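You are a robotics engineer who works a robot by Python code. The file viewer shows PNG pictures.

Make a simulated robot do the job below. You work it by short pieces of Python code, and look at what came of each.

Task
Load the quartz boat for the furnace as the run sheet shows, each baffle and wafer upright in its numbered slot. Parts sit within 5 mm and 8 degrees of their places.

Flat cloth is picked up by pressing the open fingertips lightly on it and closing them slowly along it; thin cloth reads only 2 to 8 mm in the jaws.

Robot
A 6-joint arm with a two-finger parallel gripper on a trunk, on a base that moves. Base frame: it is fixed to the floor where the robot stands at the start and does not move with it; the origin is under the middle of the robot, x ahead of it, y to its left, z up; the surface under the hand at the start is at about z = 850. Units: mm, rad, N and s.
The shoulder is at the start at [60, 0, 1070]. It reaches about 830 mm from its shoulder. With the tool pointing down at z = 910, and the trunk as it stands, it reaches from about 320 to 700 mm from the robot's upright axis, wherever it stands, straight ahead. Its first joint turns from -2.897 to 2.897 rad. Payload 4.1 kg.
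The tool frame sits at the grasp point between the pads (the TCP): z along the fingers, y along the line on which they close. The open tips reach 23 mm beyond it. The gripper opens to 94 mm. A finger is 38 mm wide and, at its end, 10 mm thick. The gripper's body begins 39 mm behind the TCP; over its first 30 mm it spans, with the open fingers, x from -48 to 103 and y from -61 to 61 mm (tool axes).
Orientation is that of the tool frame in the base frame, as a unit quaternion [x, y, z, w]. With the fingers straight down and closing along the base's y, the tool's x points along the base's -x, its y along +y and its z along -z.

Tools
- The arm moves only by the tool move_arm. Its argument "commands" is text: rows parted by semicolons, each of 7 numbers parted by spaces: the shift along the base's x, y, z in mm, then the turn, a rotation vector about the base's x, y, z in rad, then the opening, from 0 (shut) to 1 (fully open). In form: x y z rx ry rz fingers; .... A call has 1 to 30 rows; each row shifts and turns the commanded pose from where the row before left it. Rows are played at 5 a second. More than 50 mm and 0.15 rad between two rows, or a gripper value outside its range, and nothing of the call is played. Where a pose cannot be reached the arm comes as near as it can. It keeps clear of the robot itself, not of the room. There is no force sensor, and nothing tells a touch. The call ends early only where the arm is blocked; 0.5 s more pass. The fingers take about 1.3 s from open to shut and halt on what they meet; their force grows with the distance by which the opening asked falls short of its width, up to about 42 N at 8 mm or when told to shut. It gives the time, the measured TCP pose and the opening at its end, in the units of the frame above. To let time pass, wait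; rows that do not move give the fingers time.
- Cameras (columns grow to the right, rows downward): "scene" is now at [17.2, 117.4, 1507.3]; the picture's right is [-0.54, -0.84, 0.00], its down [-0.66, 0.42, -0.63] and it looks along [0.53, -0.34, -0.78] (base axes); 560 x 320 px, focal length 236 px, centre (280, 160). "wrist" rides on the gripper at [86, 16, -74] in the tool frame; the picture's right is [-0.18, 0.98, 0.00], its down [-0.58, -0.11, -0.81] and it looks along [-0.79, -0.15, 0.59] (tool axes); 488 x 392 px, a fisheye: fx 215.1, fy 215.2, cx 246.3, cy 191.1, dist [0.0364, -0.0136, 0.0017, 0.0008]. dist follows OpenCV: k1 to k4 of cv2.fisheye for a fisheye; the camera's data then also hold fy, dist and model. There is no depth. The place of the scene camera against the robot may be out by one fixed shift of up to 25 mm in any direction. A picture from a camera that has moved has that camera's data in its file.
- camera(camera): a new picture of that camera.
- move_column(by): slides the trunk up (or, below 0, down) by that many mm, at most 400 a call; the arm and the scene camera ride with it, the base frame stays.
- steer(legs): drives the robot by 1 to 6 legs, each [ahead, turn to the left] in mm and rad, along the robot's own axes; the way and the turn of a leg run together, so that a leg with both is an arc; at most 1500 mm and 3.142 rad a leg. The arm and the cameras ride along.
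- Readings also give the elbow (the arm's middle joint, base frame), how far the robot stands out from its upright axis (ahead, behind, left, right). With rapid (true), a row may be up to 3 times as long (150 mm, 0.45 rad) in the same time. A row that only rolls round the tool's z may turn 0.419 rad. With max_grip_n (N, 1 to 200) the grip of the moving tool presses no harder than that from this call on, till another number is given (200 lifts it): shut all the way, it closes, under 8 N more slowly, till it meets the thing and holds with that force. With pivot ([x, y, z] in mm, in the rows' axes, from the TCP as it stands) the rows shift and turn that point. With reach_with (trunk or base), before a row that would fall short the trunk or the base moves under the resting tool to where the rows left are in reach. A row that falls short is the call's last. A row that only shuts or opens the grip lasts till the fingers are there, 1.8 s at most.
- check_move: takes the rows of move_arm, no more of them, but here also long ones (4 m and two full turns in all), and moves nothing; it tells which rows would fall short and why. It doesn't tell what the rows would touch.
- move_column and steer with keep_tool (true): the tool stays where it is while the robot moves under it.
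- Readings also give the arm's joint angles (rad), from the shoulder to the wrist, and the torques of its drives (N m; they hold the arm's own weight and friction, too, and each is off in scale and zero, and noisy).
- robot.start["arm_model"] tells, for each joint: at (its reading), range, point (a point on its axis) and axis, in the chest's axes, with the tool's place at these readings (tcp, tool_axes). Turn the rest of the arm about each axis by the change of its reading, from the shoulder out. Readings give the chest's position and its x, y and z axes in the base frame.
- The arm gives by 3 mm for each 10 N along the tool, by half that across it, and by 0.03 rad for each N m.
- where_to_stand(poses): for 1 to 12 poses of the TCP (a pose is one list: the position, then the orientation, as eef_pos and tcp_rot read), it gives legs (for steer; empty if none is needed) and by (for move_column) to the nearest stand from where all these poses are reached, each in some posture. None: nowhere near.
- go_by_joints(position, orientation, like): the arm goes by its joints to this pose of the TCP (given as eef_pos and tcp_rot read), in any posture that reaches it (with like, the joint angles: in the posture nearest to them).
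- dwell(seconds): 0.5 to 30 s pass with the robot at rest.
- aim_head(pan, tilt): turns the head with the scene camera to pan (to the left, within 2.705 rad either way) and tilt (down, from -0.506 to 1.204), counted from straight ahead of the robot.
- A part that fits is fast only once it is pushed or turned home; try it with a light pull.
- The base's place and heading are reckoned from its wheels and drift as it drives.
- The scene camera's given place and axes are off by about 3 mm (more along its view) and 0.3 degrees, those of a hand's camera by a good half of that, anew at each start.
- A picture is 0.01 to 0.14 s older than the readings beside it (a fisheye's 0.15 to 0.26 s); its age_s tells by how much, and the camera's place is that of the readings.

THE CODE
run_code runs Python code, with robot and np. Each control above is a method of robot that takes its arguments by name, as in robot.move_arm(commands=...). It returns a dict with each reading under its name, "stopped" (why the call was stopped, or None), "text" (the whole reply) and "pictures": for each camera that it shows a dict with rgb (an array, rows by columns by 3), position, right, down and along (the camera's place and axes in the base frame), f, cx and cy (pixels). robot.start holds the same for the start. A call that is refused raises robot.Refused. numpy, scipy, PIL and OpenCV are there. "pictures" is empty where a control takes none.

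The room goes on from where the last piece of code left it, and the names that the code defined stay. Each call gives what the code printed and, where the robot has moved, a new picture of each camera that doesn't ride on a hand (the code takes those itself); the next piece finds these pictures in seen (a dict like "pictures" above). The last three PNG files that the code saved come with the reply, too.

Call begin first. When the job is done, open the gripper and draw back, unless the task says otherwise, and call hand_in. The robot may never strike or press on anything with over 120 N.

Request:
begin()

```text
The code runs in /workdir/runs/start0.
time: 0.0
eef_pos: [370.0, -218.5, 1181.9]
tcp_rot: [0.001, 1.0, 0.0, 0.0]
width: 94.2
joint angles: [0.609, 0.016, 0.0, 1.73, 0.0, 1.396, -0.609]
joint torques: [0.25, -9.4, -0.02, -7.64, 0.12, 0.02, -0.02]
elbow: [95.8, -23.6, 1381.0]
trunk travel left (down, up): [-500.0, 90.0]
robot x, y, heading: [3.5, 0.6, 0.008]
stands out: [423.0, 255.0, 268.0, 278.0]
chest position: [1.2, 0.2, 1070.7]
chest axes: [[1.0, 0.0, 0.0], [0.0, 1.0, 0.0], [0.0, 0.0, 1.0]]
head pan, tilt: [-0.565, 0.894]
at 0 s; pictures: scene
```

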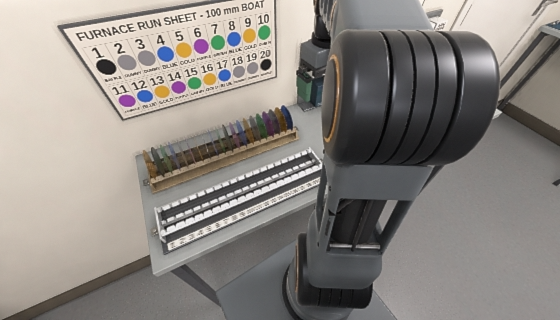

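```python
import time
from PIL import Image
print({k:v for k,v in robot.start.items() if k not in('pictures',)})
def save(p,name,s=2):
    im=Image.fromarray(p['rgb']); im=im.resize((int(im.width*s),int(im.height*s)),Image.LANCZOS); im.save(name)
r=robot.camera(camera='wrist'); w0=r['pictures']['wrist']; print({k:v for k,v in w0.items() if k!='rgb'})
save(w0,'w.png',2.5)
r=robot.camera(camera='scene'); s0=r['pictures']['scene']; print({k:v for k,v in s0.items() if k!='rgb'})
save(s0,'s.png',3)
print(r['text'])
```

```text
{'stopped': None, 'text': 'time: 0.0\neef_pos: [370.0, -218.5, 1181.9]\ntcp_rot: [0.001, 1.0, 0.0, 0.0]\nwidth: 94.2\njoint angles: [0.609, 0.016, 0.0, 1.73, 0.0, 1.396, -0.609]\njoint torques: [0.25, -9.4, -0.02, -7.64, 0.12, 0.02, -0.02]\nelbow: [95.8, -23.6, 1381.0]\ntrunk travel left (down, up): [-500.0, 90.0]\nrobot x, y, heading: [3.5, 0.6, 0.008]\nstands out: [423.0, 255.0, 268.0, 278.0]\nchest position: [1.2, 0.2, 1070.7]\nchest axes: [[1.0, 0.0, 0.0], [0.0, 1.0, 0.0], [0.0, 0.0, 1.0]]\nhead pan, tilt: [-0.565, 0.894]', 'time': 0.0, 'eef_pos': [370.0, -218.5, 1181.9], 'tcp_rot': [0.001, 1.0, 0.0, 0.0], 'width': 94.2, 'joint angles': [0.609, 0.016, 0.0, 1.73, 0.0, 1.396, -0.609], 'joint torques': [0.25, -9.4, -0.02, -7.64, 0.12, 0.02, -0.02], 'elbow': [95.8, -23.6, 1381.0], 'trunk travel left (down, up)': [-500.0, 90.0], 'robot x, y, heading': [3.5, 0.6, 0.008], 'stands out': [423.0, 255.0, 268.0, 278.0], 'chest position': [1.2, 0.2, 1070.7], 'chest axes': [[1.0, 0.0, 0.0], [0.0, 1.0, 0.0], [0.0, 0.0, 1.0]], 'head pan, tilt': [-0.565, 0.894], 'arm_model': {'at': [0.60947, 0.01641, 0.0, 1.7298, 0.0, 1.39539, -0.60947], 'range': [[-2.86234, 2.86234], [-1.46608, 2.05949], [0.0, 0.0], [0.03491, 2.56563], [-2.86234, 2.86234], [-2.00713, 2.00713], [-3.00197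, 3.00197]], 'point': [[60.0, 0.0, -160.8], [60.0, 0.0, 0.1], [61.3, -0.9, 93.7], [93.9, -23.7, 311.6], [186.1, -88.1, 328.5], [371.1, -217.2, 288.5], [371.1, -217.2, 218.5]], 'axis': [[0.0, 0.0, -1.0], [0.5724, 0.82, 0.0], [0.0, 0.0, 0.0], [0.5724, 0.82, 0.0], [0.8074, -0.5636, -0.1745], [0.5724, 0.82, 0.0], [0.0, 0.0, -1.0]], 'slides': [False, False, False, False, False, False, False], 'tcp': [371.1, -217.2, 111.5], 'tool_axes': [[-1.0, -0.0001, 0.0], [-0.0001, 1.0, 0.0], [0.0, 0.0, -1.0]]}}
{'position': array([ 282.8, -200.9, 1256.8]), 'right': array([1.828e-01, 9.831e-01, 3.000e-04]), 'down': array([ 0.5812, -0.1083,  0.8065]), 'along': array([ 0.7929, -0.1473, -0.5912]), 'f': 215.1, 'cx': 246.3, 'cy': 191.1, 'fy': 215.2, 'dist': array([ 0.0364, -0.0136,  0.0017,  0.0008]), 'model': 'fisheye', 'age_s': 0.177}
{'position': array([  17.2,  117.4, 1507.3]), 'right': array([-0.5358, -0.8443,  0.    ]), 'down': array([-0.6583,  0.4177, -0.6263]), 'along': array([ 0.5288, -0.3356, -0.7796]), 'f': 235.9, 'cx': 280.0, 'cy': 160.0, 'age_s': 0.103}
taken
at 0 s; pictures: w.png, s.png
```

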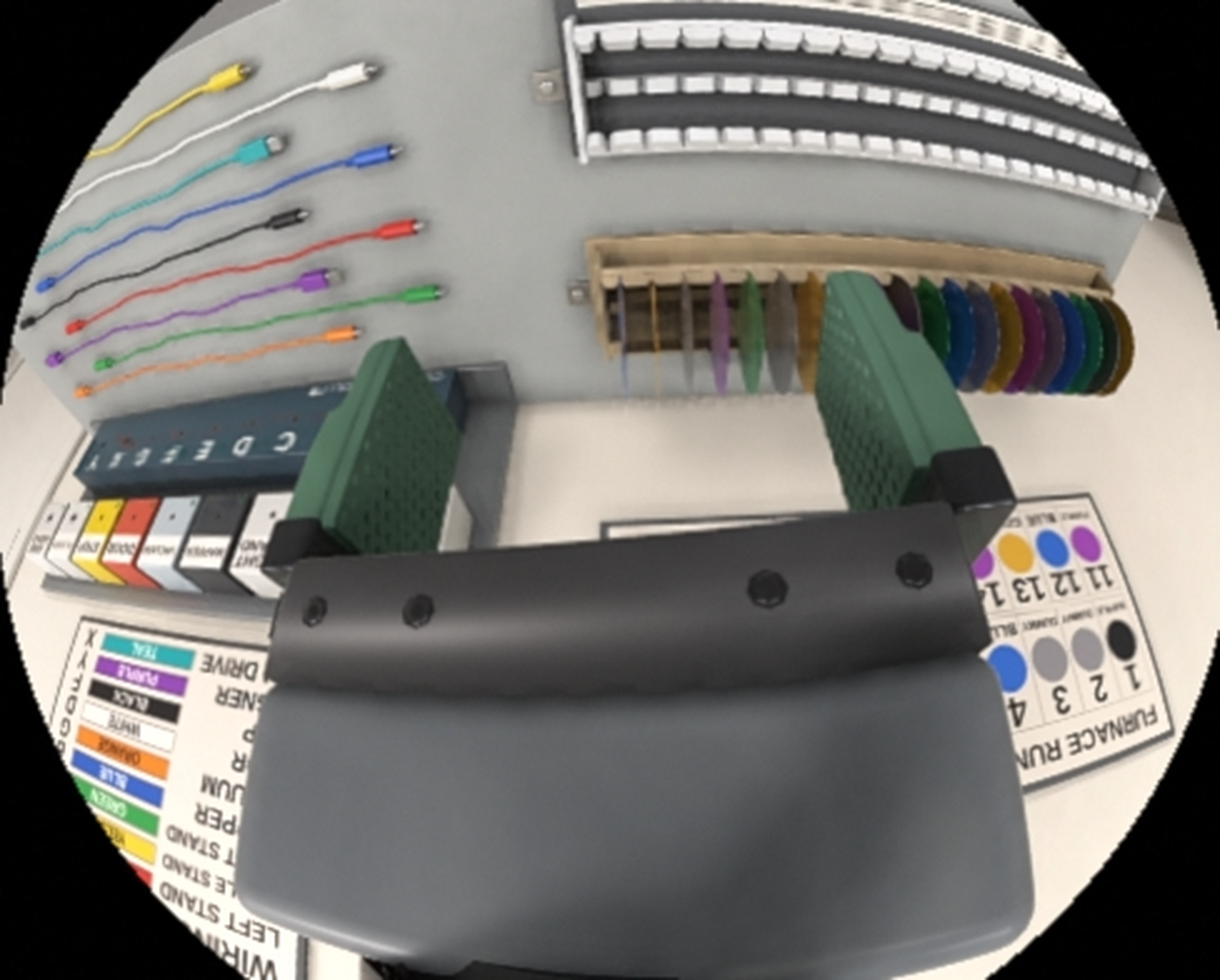

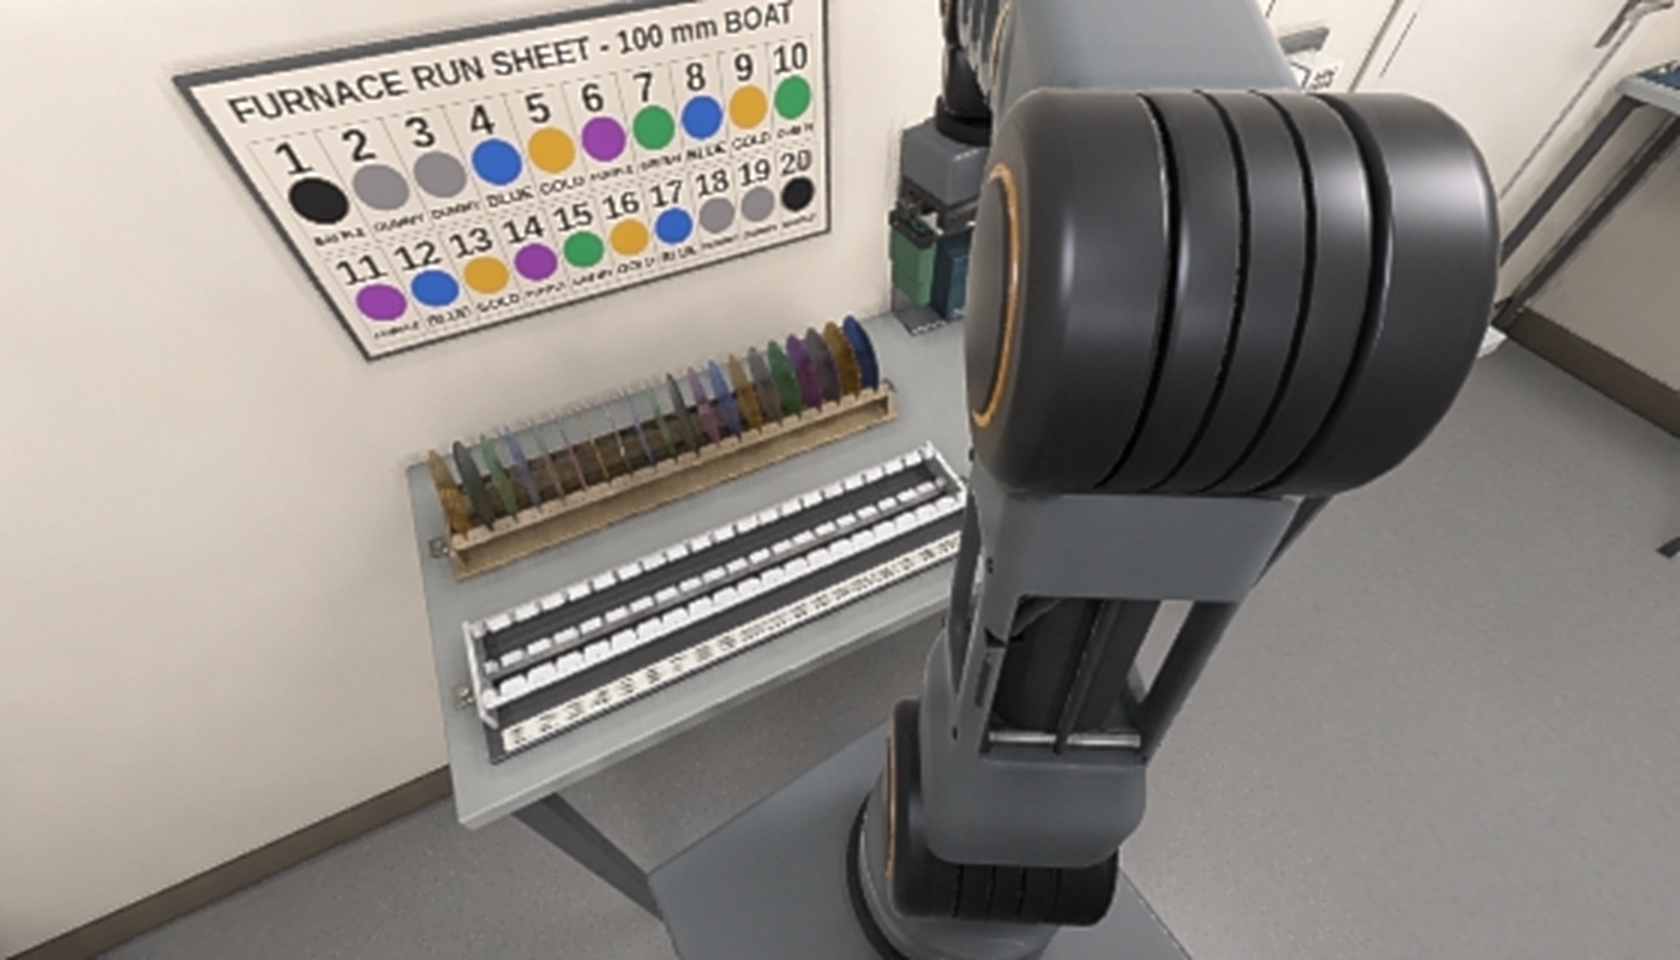

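```python
import cv2
from scipy.spatial.transform import Rotation as Rot
def ray(p,u,v):
    if p.get('model')=='fisheye':
        K=np.array([[p['f'],0,p['cx']],[0,p['fy'],p['cy']],[0,0,1]])
        x=(u-p['cx'])/p['f']; y=(v-p['cy'])/p['fy']; rd=np.hypot(x,y); th=rd
        k=p['dist']
        for _ in range(20):
            th=rd/(1+k[0]*th**2+k[1]*th**4+k[2]*th**6+k[3]*th**8)
        d=np.array([np.sin(th)*x/max(rd,1e-9),np.sin(th)*y/max(rd,1e-9),np.cos(th)])
    else:
        d=np.array([(u-p['cx'])/p['f'],(v-p['cy'])/p['f'],1.])
    d=d[0]*p['right']+d[1]*p['down']+d[2]*p['along']
    return d/np.linalg.norm(d)
def hit(p,u,v,val,ax=2):
    d=ray(p,u,v); t=(val-p['position'][ax])/d[ax]; return p['position']+t*d
def proj(p,P):
    P=np.asarray(P,float); q=P-p['position']
    x=q@p['right']; y=q@p['down']; z=q@p['along']
    if p.get('model')=='fisheye':
        r=np.hypot(x,y); th=np.arctan2(r,z); k=p['dist']
        rd=th*(1+k[0]*th**2+k[1]*th**4+k[2]*th**6+k[3]*th**8)
        return np.stack([p['cx']+p['f']*rd*x/np.maximum(r,1e-9),p['cy']+p['fy']*rd*y/np.maximum(r,1e-9)],-1)
    return np.stack([p['cx']+p['f']*x/z,p['cy']+p['f']*y/z],-1)
np.set_printoptions(precision=2,suppress=True,linewidth=200)
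for n,(u,v) in dict(boatFL=(497,762),boatscrewL=(463,695),rackscrewL=(437,548),rackFL=(460,578),rackFR=(895,418),tabFL=(468,822),tabBL=(407,468),tabB2=(890,315)).items():
    print(n,hit(s0,u/3,v/3,850))
for n,(u,v) in dict(boatscrewR=(546,86),rackscrewR=(576,293),tabB=(560,402)).items():
    print(n,hit(w0,u/2.5,v/2.5,850))
r=robot.aim_head(pan=0.0,tilt=0.6)
r=robot.camera(camera='scene'); s1=r['pictures']['scene']; save(s1,'s.png',3)
```

```text
boatFL [353.25 270.71 850.  ]
boatscrewL [433.48 280.78 850.  ]
rackscrewL [620.4  262.45 850.  ]
rackFL [567.53 250.62 850.  ]
rackFR [ 511.34 -279.67  850.  ]
tabFL [316.2  305.71 850.  ]
tabBL [758.96 266.04 850.  ]
tabB2 [ 685.76 -393.68  850.  ]
boatscrewR [ 362.39 -265.39  850.  ]
rackscrewR [ 547.39 -286.14  850.  ]
tabB [ 681.16 -336.21  850.  ]
at 1 s; pictures: scene, s.png
```

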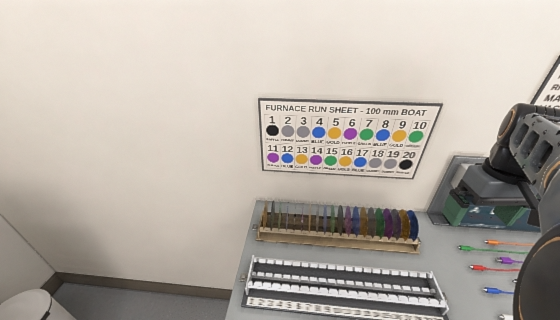

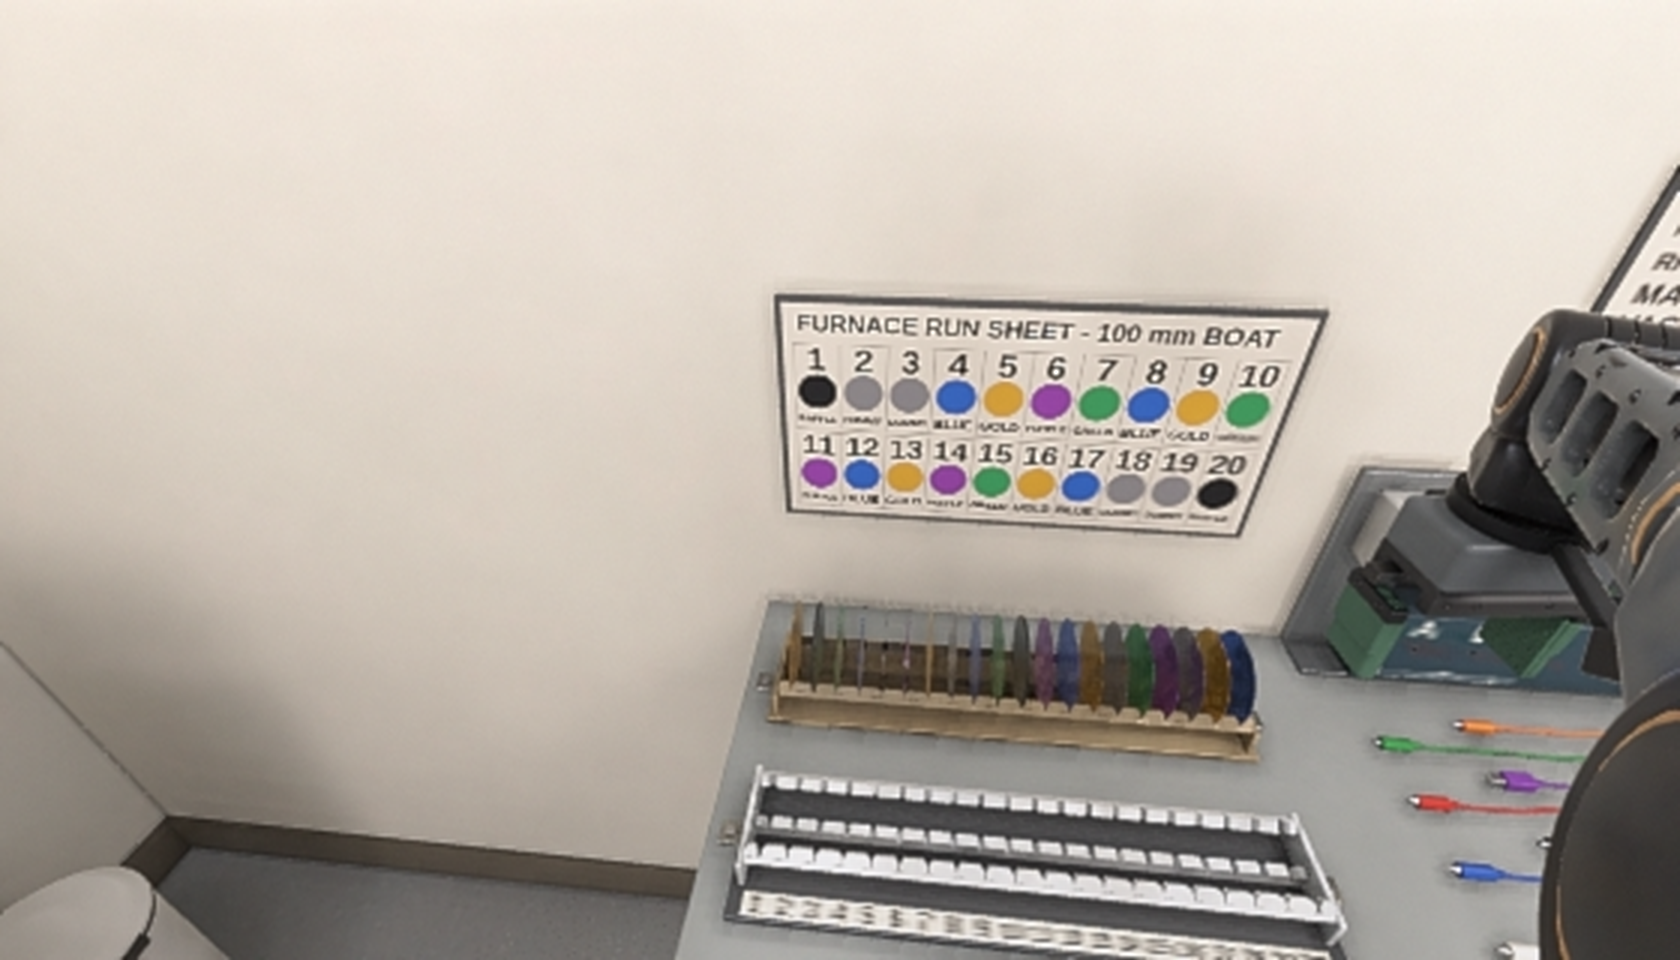

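```python
R0=Rot.from_quat([0,1,0,0])
def ori(yaw,pitch=0.,roll=0.):
    return Rot.from_euler('z',yaw)*Rot.from_euler('y',pitch)*Rot.from_euler('x',roll)*R0
class S: pass
S.p=np.array(robot.start['eef_pos'],float); S.R=Rot.from_quat(robot.start['tcp_rot']); S.g=1.0; S.last=robot.start
def rows_to(p0,Ra,p1,Rb,g,step=30.,astep=0.1,n=None):
    dp=np.asarray(p1,float)-p0; rv=(Rb*Ra.inv()).as_rotvec()
    if n is None: n=max(1,int(np.ceil(max(np.linalg.norm(dp)/step,np.linalg.norm(rv)/astep)-1e-9)))
    return [list(dp/n)+list(rv/n)+[g] for _ in range(n)]
def fmt(rows): return '; '.join(' '.join('%.5f'%x for x in r) for r in rows)
def play(rows,**kw):
    r=None
    for i in range(0,len(rows),30):
        ch=rows[i:i+30]
        r=robot.move_arm(commands=fmt(ch),**kw); S.last=r
        if r['stopped']:
            print('STOPPED',r['stopped']); print(r['text'])
            S.p=np.array(r['eef_pos'],float); S.R=Rot.from_quat(r['tcp_rot']); S.g=ch[-1][6]
            raise RuntimeError('stopped')
        for x in ch:
            S.p=S.p+np.array(x[:3]); S.R=Rot.from_rotvec(x[3:6])*S.R; S.g=x[6]
    return r
def goto(p,R=None,g=None,step=30.,astep=0.1,**kw):
    R=S.R if R is None else R; g=S.g if g is None else g
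    return play(rows_to(S.p,S.R,p,R,g,step,astep),**kw)
def err():
    r=S.last
    return np.array(r['eef_pos'])-S.p, (Rot.from_quat(r['tcp_rot'])*S.R.inv()).as_rotvec()*1000, r['width']
views=[]
def shot(name=None,s=2.5):
    r=robot.camera(camera='wrist'); p=r['pictures']['wrist']
    p['tcp']=np.array(S.last['eef_pos'],float); p['q']=np.array(S.last['tcp_rot'],float); p['width']=S.last['width']
    views.append(p)
    if name: save(p,name,s)
    return p
print(robot.check_move(commands=fmt(rows_to(S.p,S.R,[380,0,1080],ori(-0.12),1.,1000,10)))['text'])
r=goto([380,0,1100],ori(-0.12)); print(r['text']); print(err())
robot.dwell(seconds=0.5)
p=shot('w.png')
```

```text
every row is in reach
time: 3.4
eef_pos: [378.5, 1.7, 1099.7]
tcp_rot: [0.06, 0.998, -0.002, -0.001]
width: 94.2
joint angles: [-0.009, -0.117, 0.0, 2.117, -0.005, 1.147, 0.129]
joint torques: [0.34, -6.57, 0.22, -7.63, 0.14, -0.03, -0.08]
elbow: [59.3, 1.3, 1383.3]
joints allow a turn about the tool's z of: [2.793, -3.142]
trunk travel left (down, up): [-500.0, 90.0]
robot x, y, heading: [3.5, 0.6, 0.008]
stands out: [430.0, 255.0, 276.0, 268.0]
chest position: [1.1, 0.1, 1070.7]
chest axes: [[1.0, 0.0, 0.0001], [0.0, 1.0, 0.0001], [-0.0001, -0.0001, 1.0]]
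head pan, tilt: [-0.002, 0.599]
(array([-1.5,  1.7, -0.3]), array([-3.87,  2.24, -0.1 ]), 94.2)
at 4 s; pictures: scene, w.png
```

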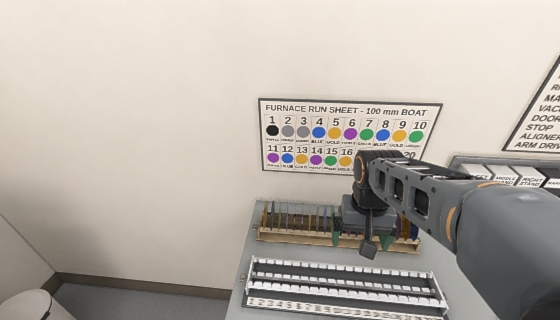

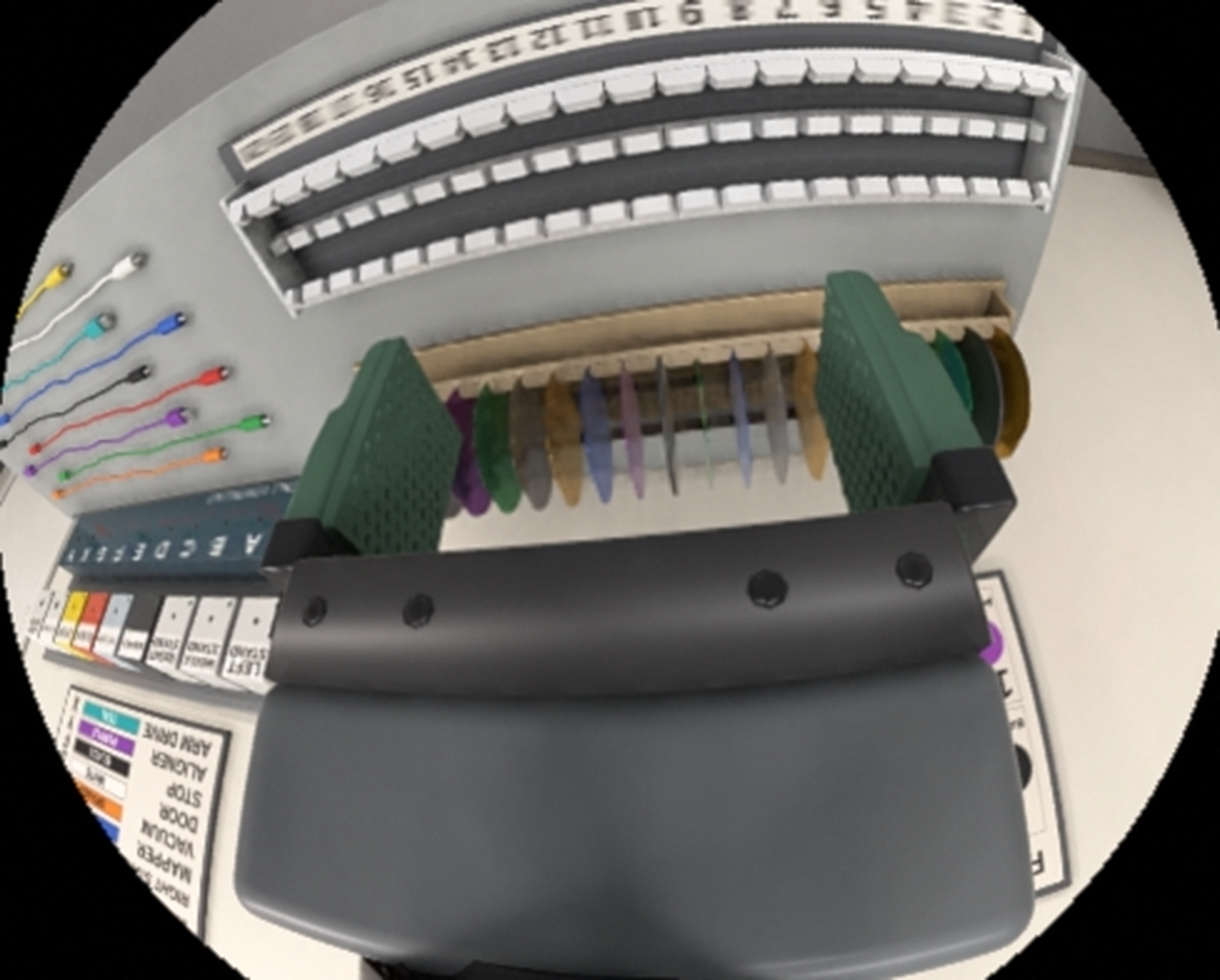

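```python
def flip(p,name,s=2.5,box=None):
    im=Image.fromarray(p['rgb'])
    if box: im=im.crop(box)
    im=im.resize((int(im.width*s),int(im.height*s)),Image.BICUBIC); im.save(name)
yaw=-0.12
U=np.array([np.cos(yaw),np.sin(yaw),0]); V=np.array([-np.sin(yaw),np.cos(yaw),0])
A=[]
for t in (-220,-110,0,110,220):
    goto(np.array([370,0,1020])+V*t,ori(yaw)); robot.dwell(seconds=0.5)
    A.append(shot()); print(S.p,err())
flip(A[0],'a0.png');flip(A[2],'a2.png');flip(A[4],'a4.png')
```

```text
[ 343.66 -218.42 1020.  ] (array([ 1.34,  0.32, -0.7 ]), array([0.12, 2.  , 3.9 ]), 94.2)
[ 356.83 -109.21 1020.  ] (array([-1.63,  0.81, -2.1 ]), array([-3.87,  2.24,  1.9 ]), 94.2)
[ 370.    0. 1020.] (array([ 1.3,  1. , -0.3]), array([-3.87,  2.24,  1.9 ]), 94.2)
[ 383.17  109.21 1020.  ] (array([ 2.03,  1.09, -0.3 ]), array([-3.87,  2.24,  1.9 ]), 94.2)
[ 396.34  218.42 1020.  ] (array([ 1.56, -0.42,  0.4 ]), array([-3.87,  2.24,  1.9 ]), 94.2)
at 13 s; pictures: scene, a0.png, a2.png, a4.png
```

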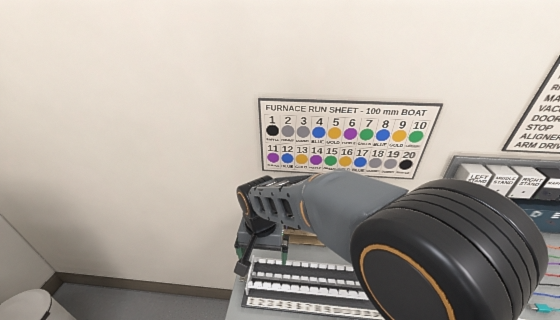

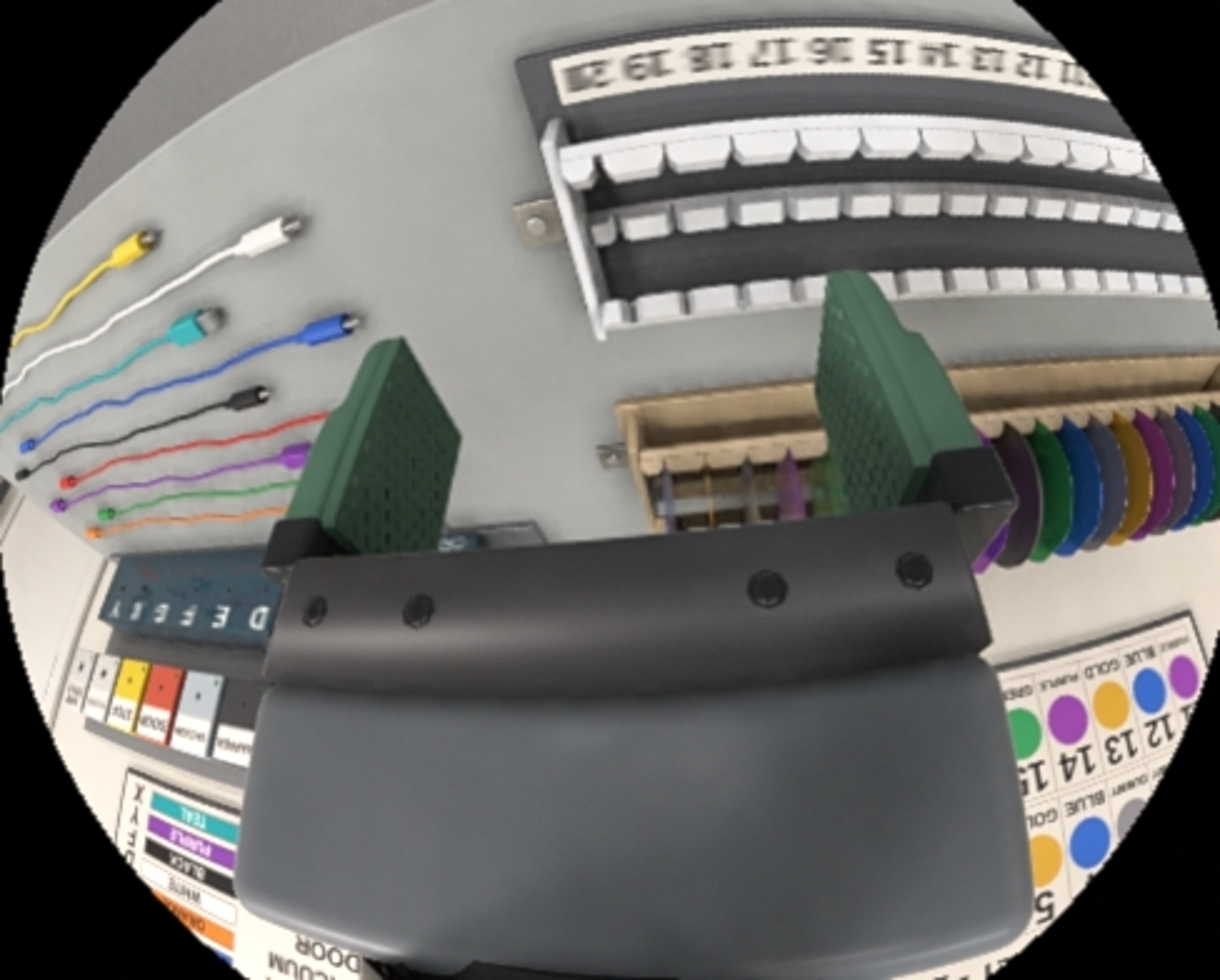

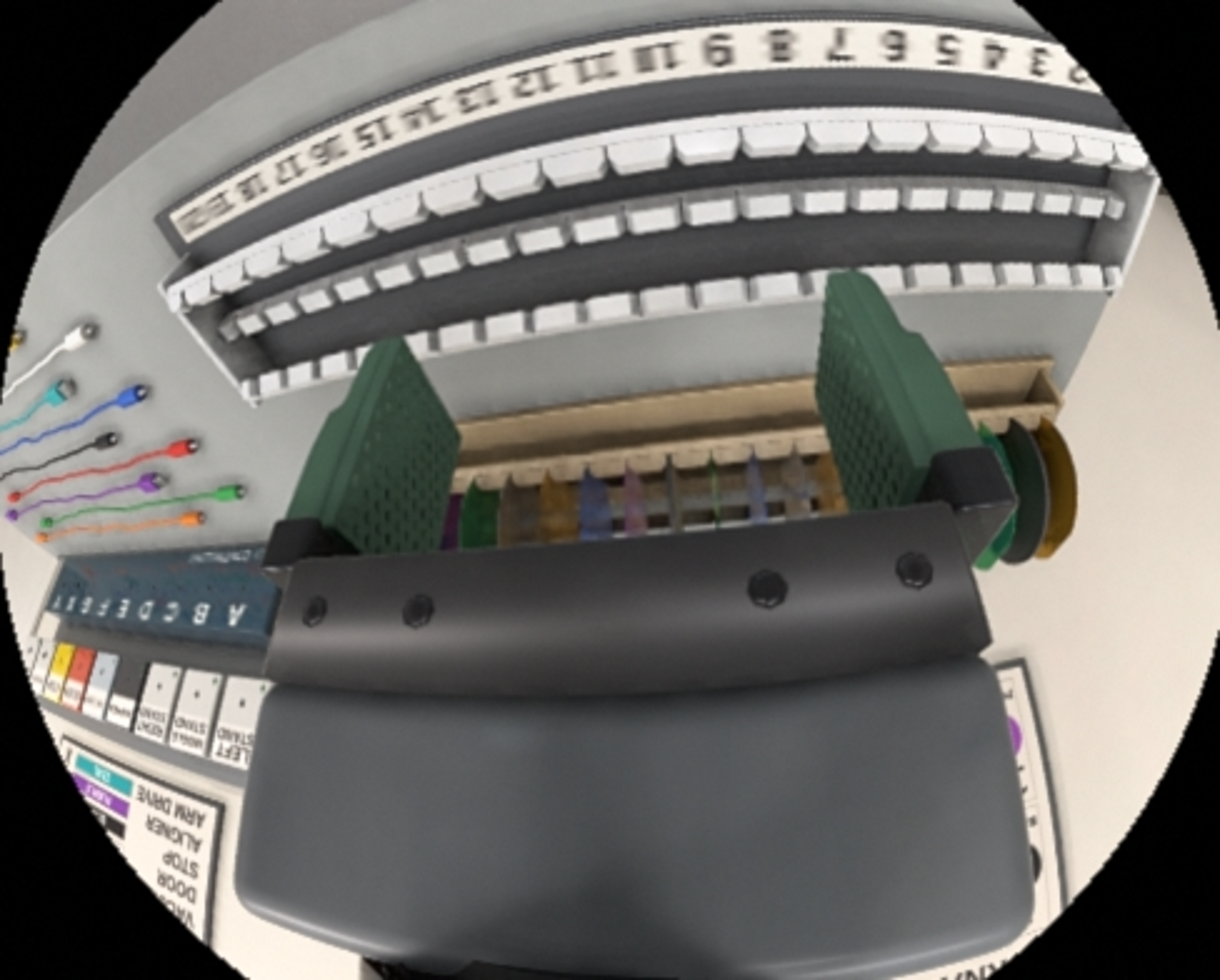

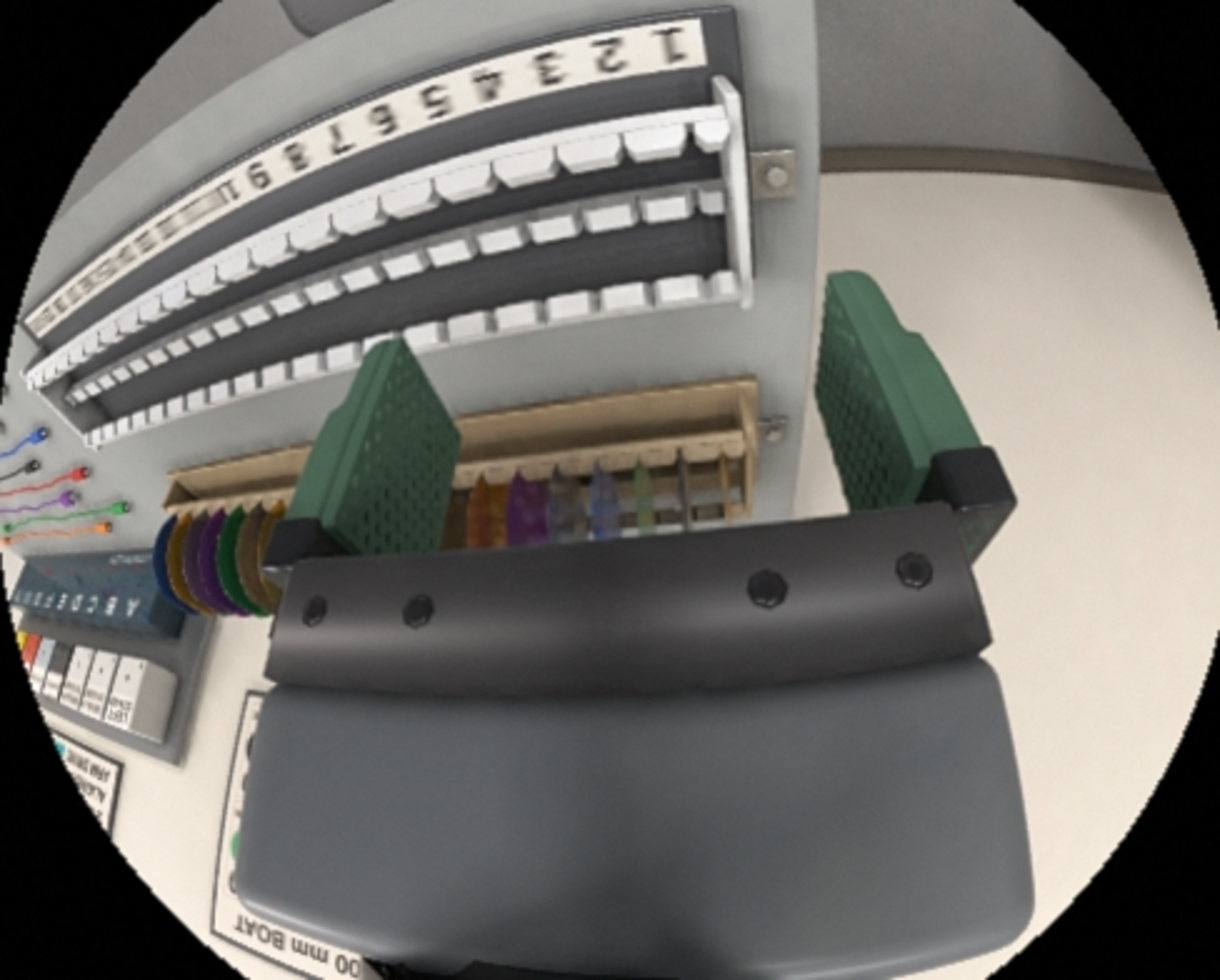

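```python
def tri(obs):
    Am=np.zeros((3,3)); b=np.zeros(3)
    for p,u,v in obs:
        d=ray(p,u,v); M=np.eye(3)-np.outer(d,d); Am+=M; b+=M@p['position']
    X=np.linalg.solve(Am,b)
    return X,[ (proj(p,X)-[u,v]).round(1) for p,u,v in obs]
def c(u,v,s=2.5): return ((u+.5)/s-.5,(v+.5)/s-.5)
w1=views[0]
print('screwR',tri([(w0,*c(546,86)),(A[0],*c(535,224))]))
print('endplate R far top',tri([(w0,*c(584,162)),(A[0],*c(603,337)),(A[2],*c(254,404)),(w1,*c(296,315))]))
print('endplate R near top',tri([(A[0],*c(546,143)),(A[2],*c(164,288)),(w1,*c(222,202))]))
print('endplate L far top',tri([(A[4],*c(747,303)),(A[2],*c(1117,293)),(w1,*c(1046,210))]))
print('label R near',tri([(A[0],*c(550,61)),(A[2],*c(168,214)),(w1,*c(231,146))]))
print('rack base R near',tri([(w0,*c(586,240)),(A[0],*c(616,404)),(A[4],*c(166,474))]))
print('rack base L near',tri([(w1,*c(1003,281)),(A[2],*c(1052,359)),(A[4],*c(756,377))]))
for p in A: 
    R=Rot.from_quat(p['q']); print(R.inv().apply(p['position']-p['tcp']), R.inv().apply(p['along'])*1000,R.inv().apply(p['right'])*1000)
def ortho(p,O,e1,e2,r1,r2,res=0.5):
    a=np.arange(r1[0],r1[1],res); b=np.arange(r2[0],r2[1],res)
    P=O+a[None,:,None]*e1+b[:,None,None]*e2
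    uv=proj(p,P).astype(np.float32)
    return cv2.remap(p['rgb'],uv[...,0],uv[...,1],cv2.INTER_CUBIC)
ims=[ortho(p,np.array([400,0,895.]),-V,-U,(-300,300),(-90,90),0.4) for p in (A[0],A[2],A[4])]
Image.fromarray(np.vstack(ims)).save('o.png')
```

```text
screwR (array([ 359.24, -263.48,  863.27]), [array([0.1, 0. ]), array([-0.2, -0. ])])
endplate R far top (array([ 411.85, -247.21,  890.25]), [array([ 0. , -0.4]), array([-0.4, -1.4]), array([0.4, 1.1]), array([0. , 0.4])])
endplate R near top (array([ 315.88, -238.03,  888.13]), [array([-0.3, -1. ]), array([-1. , -0.1]), array([1.1, 0.7])])
endplate L far top (array([464.38, 259.38, 892.96]), [array([0.1, 0. ]), array([-0.6,  0.7]), array([ 0.4, -0.6])])
label R near (array([ 288.29, -229.71,  859.37]), [array([-0.6, -2.3]), array([-0. ,  1.1]), array([0.7, 0.4])])
rack base R near (array([ 491.41, -265.26,  856.31]), [array([-0.2, -0.2]), array([ 0. , -0.9]), array([0.2, 0.7])])
rack base L near (array([549.11, 260.  , 855.92]), [array([ 0.2, -0.2]), array([-0.3, -0.1]), array([0.1, 0.3])])
[ 87.24  16.41 -75.33] [-791.93 -152.05  591.34] [-185.53  982.61    4.12]
[ 89.32  18.11 -75.62] [-791.79 -148.14  592.52] [-183.87  982.92    0.03]
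[ 88.93  17.35 -75.72] [-790.44 -147.69  594.52] [-183.76  983.01   -0.17]
[ 88.28  16.92 -75.41] [-792.14 -147.7   592.12] [-184.28  982.86   -1.57]
[ 87.45  16.72 -75.22] [-791.73 -148.45  592.62] [-184.79  982.83   -0.47]
at 13 s; pictures: o.png
```

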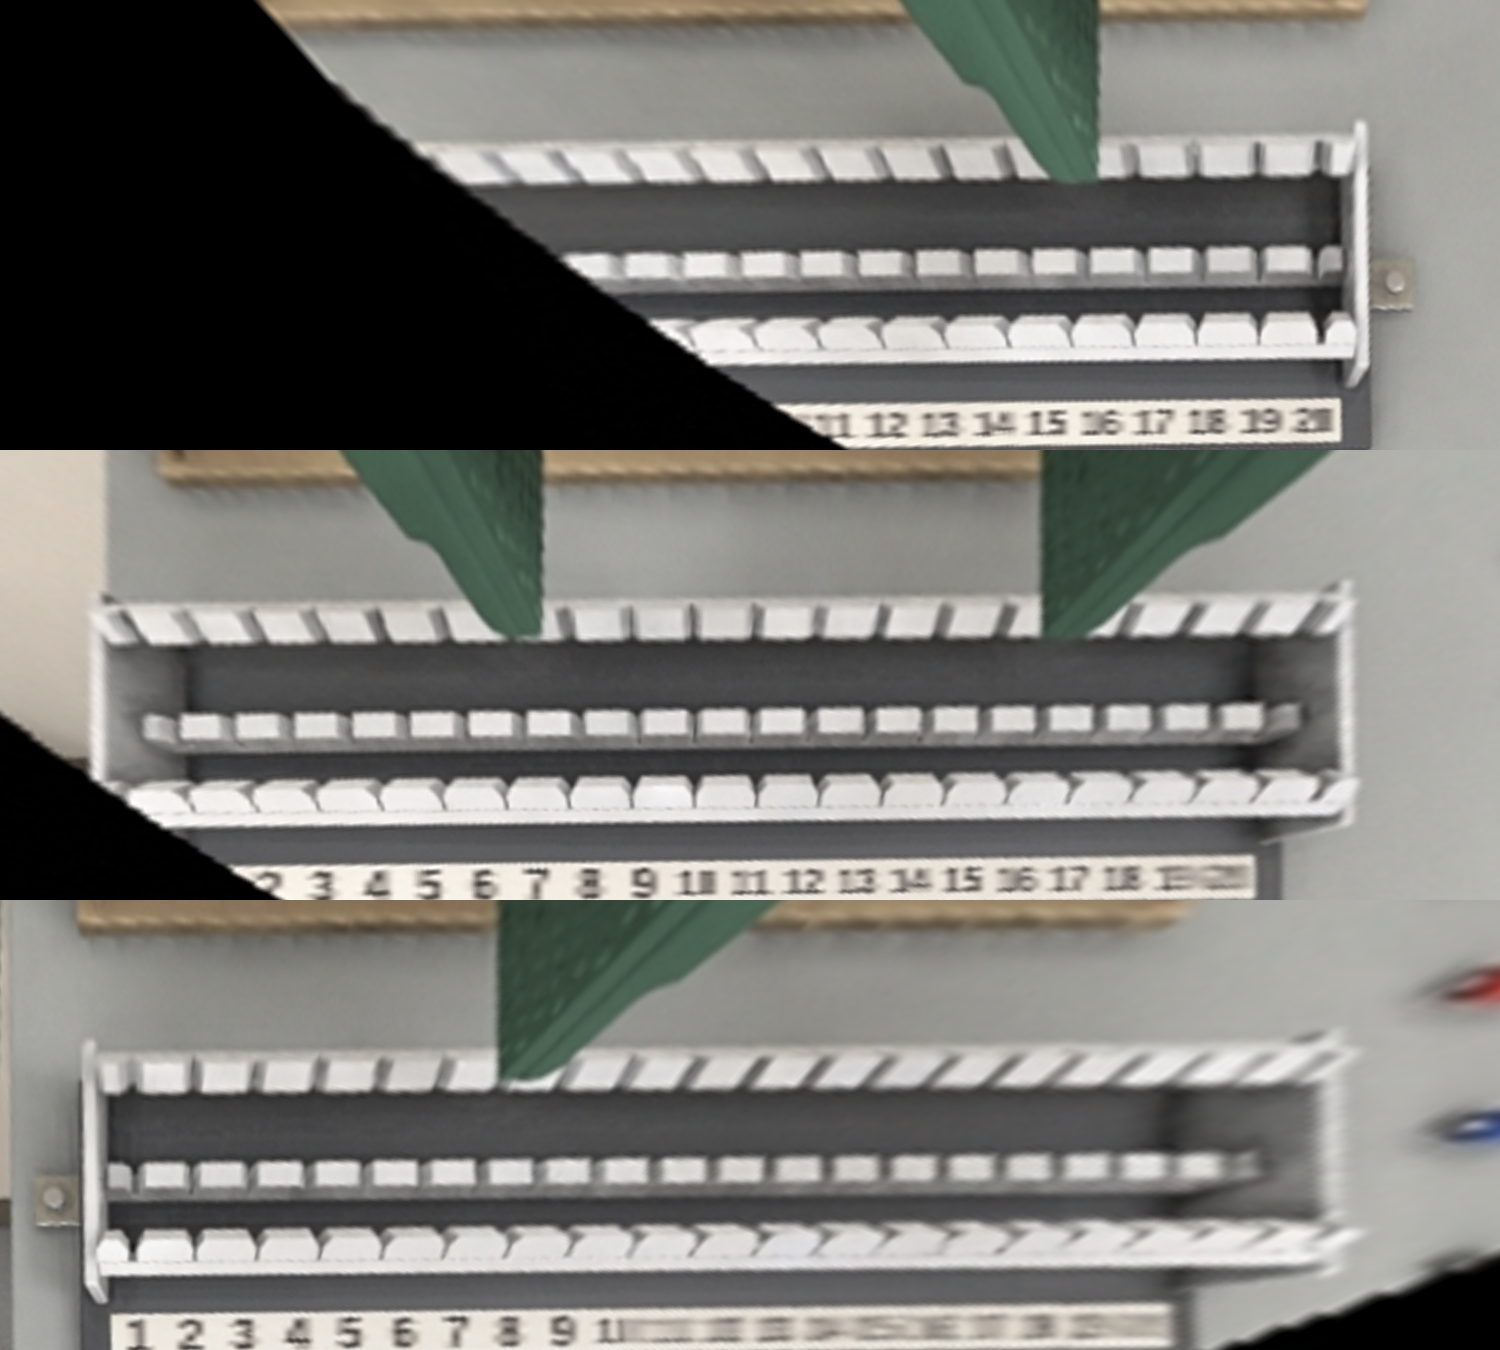

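```python
yaw=-0.106
U=np.array([np.cos(yaw),np.sin(yaw),0]); V=np.array([-np.sin(yaw),np.cos(yaw),0]); Z=np.array([0,0,1.])
def shot(name=None,s=2.5,wait=0.5):
    if wait: S.last=robot.dwell(seconds=wait)
    r=robot.camera(camera='wrist'); p=r['pictures']['wrist']
    p['tcp']=np.array(S.last['eef_pos'],float); p['q']=np.array(S.last['tcp_rot'],float); p['width']=S.last['width']
    p['cmd']=S.p.copy(); p['cmdR']=S.R; p['joints']=S.last['joint angles']; p['chest']=S.last['chest position']
    views.append(p)
    if name: flip(p,name,s)
    return p
def rel(p):
    R=Rot.from_quat(p['q']); return R.inv().apply(p['position']-p['tcp']), R.inv().apply(p['along'])*1000,R.inv().apply(p['right'])*1000
OB=np.array([390.,0,0])
B=[]
goto(OB+V*220+Z*1000,ori(yaw),g=0.15); 
goto(OB+V*220+Z*945); print(err()); B.append(shot('b0.png')); print(err(),rel(B[-1]))
goto(OB+V*220+U*40+Z*945); print(err()); B.append(shot('b1.png')); print(err(),rel(B[-1]))
goto(OB+V*220-U*50+Z*935); print(err()); B.append(shot('b2.png')); print(err(),rel(B[-1]))
print(S.last['text'])
```

```text
(array([0.82, 1.13, 0.3 ]), array([-4.1 , -1.78,  1.99]), 14.6)
(array([1.02, 1.23, 0.4 ]), array([-4.1 , -1.78,  1.99]), 14.6) (array([ 88.47,  17.6 , -75.26]), array([-791.69, -147.07,  593.02]), array([-181.69,  983.29,    1.28]))
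(array([ 0.75, -0.23, -0.1 ]), array([-3.99,  0.21,  1.99]), 14.6)
(array([ 0.65, -0.13, -0.1 ]), array([-4.1 , -1.78,  1.99]), 14.6) (array([ 89.72,  17.07, -75.16]), array([-790.47, -147.9 ,  594.32]), array([-182.91,  983.12,    1.28]))
(array([-0.96,  2.04, -1.3 ]), array([-6.1 , -1.68,  1.99]), 14.6)
(array([-0.56,  1.94, -0.8 ]), array([-4.1 , -1.78,  1.99]), 14.6) (array([ 86.98,  17.76, -75.26]), array([-792.08, -147.94,  592.23]), array([-183.42,  983.06,    0.18]))
time: 18.7
eef_pos: [363.0, 226.0, 934.2]
tcp_rot: [0.052, 0.999, -0.002, 0.001]
width: 14.6
joint angles: [-0.642, 0.349, 0.0, 2.117, -0.003, 0.679, 0.747]
joint torques: [0.1, -11.78, 0.26, -5.71, 0.15, 0.02, -0.09]
elbow: [172.5, 85.2, 1350.8]
trunk travel left (down, up): [-500.0, 90.0]
robot x, y, heading: [3.5, 0.6, 0.008]
stands out: [422.0, 255.0, 283.0, 268.0]
chest position: [1.2, 0.3, 1070.7]
chest axes: [[1.0, 0.0, 0.0], [0.0, 1.0, -0.0001], [0.0, 0.0001, 1.0]]
head pan, tilt: [-0.002, 0.599]
at 19 s; pictures: scene, b0.png, b1.png, b2.png
```

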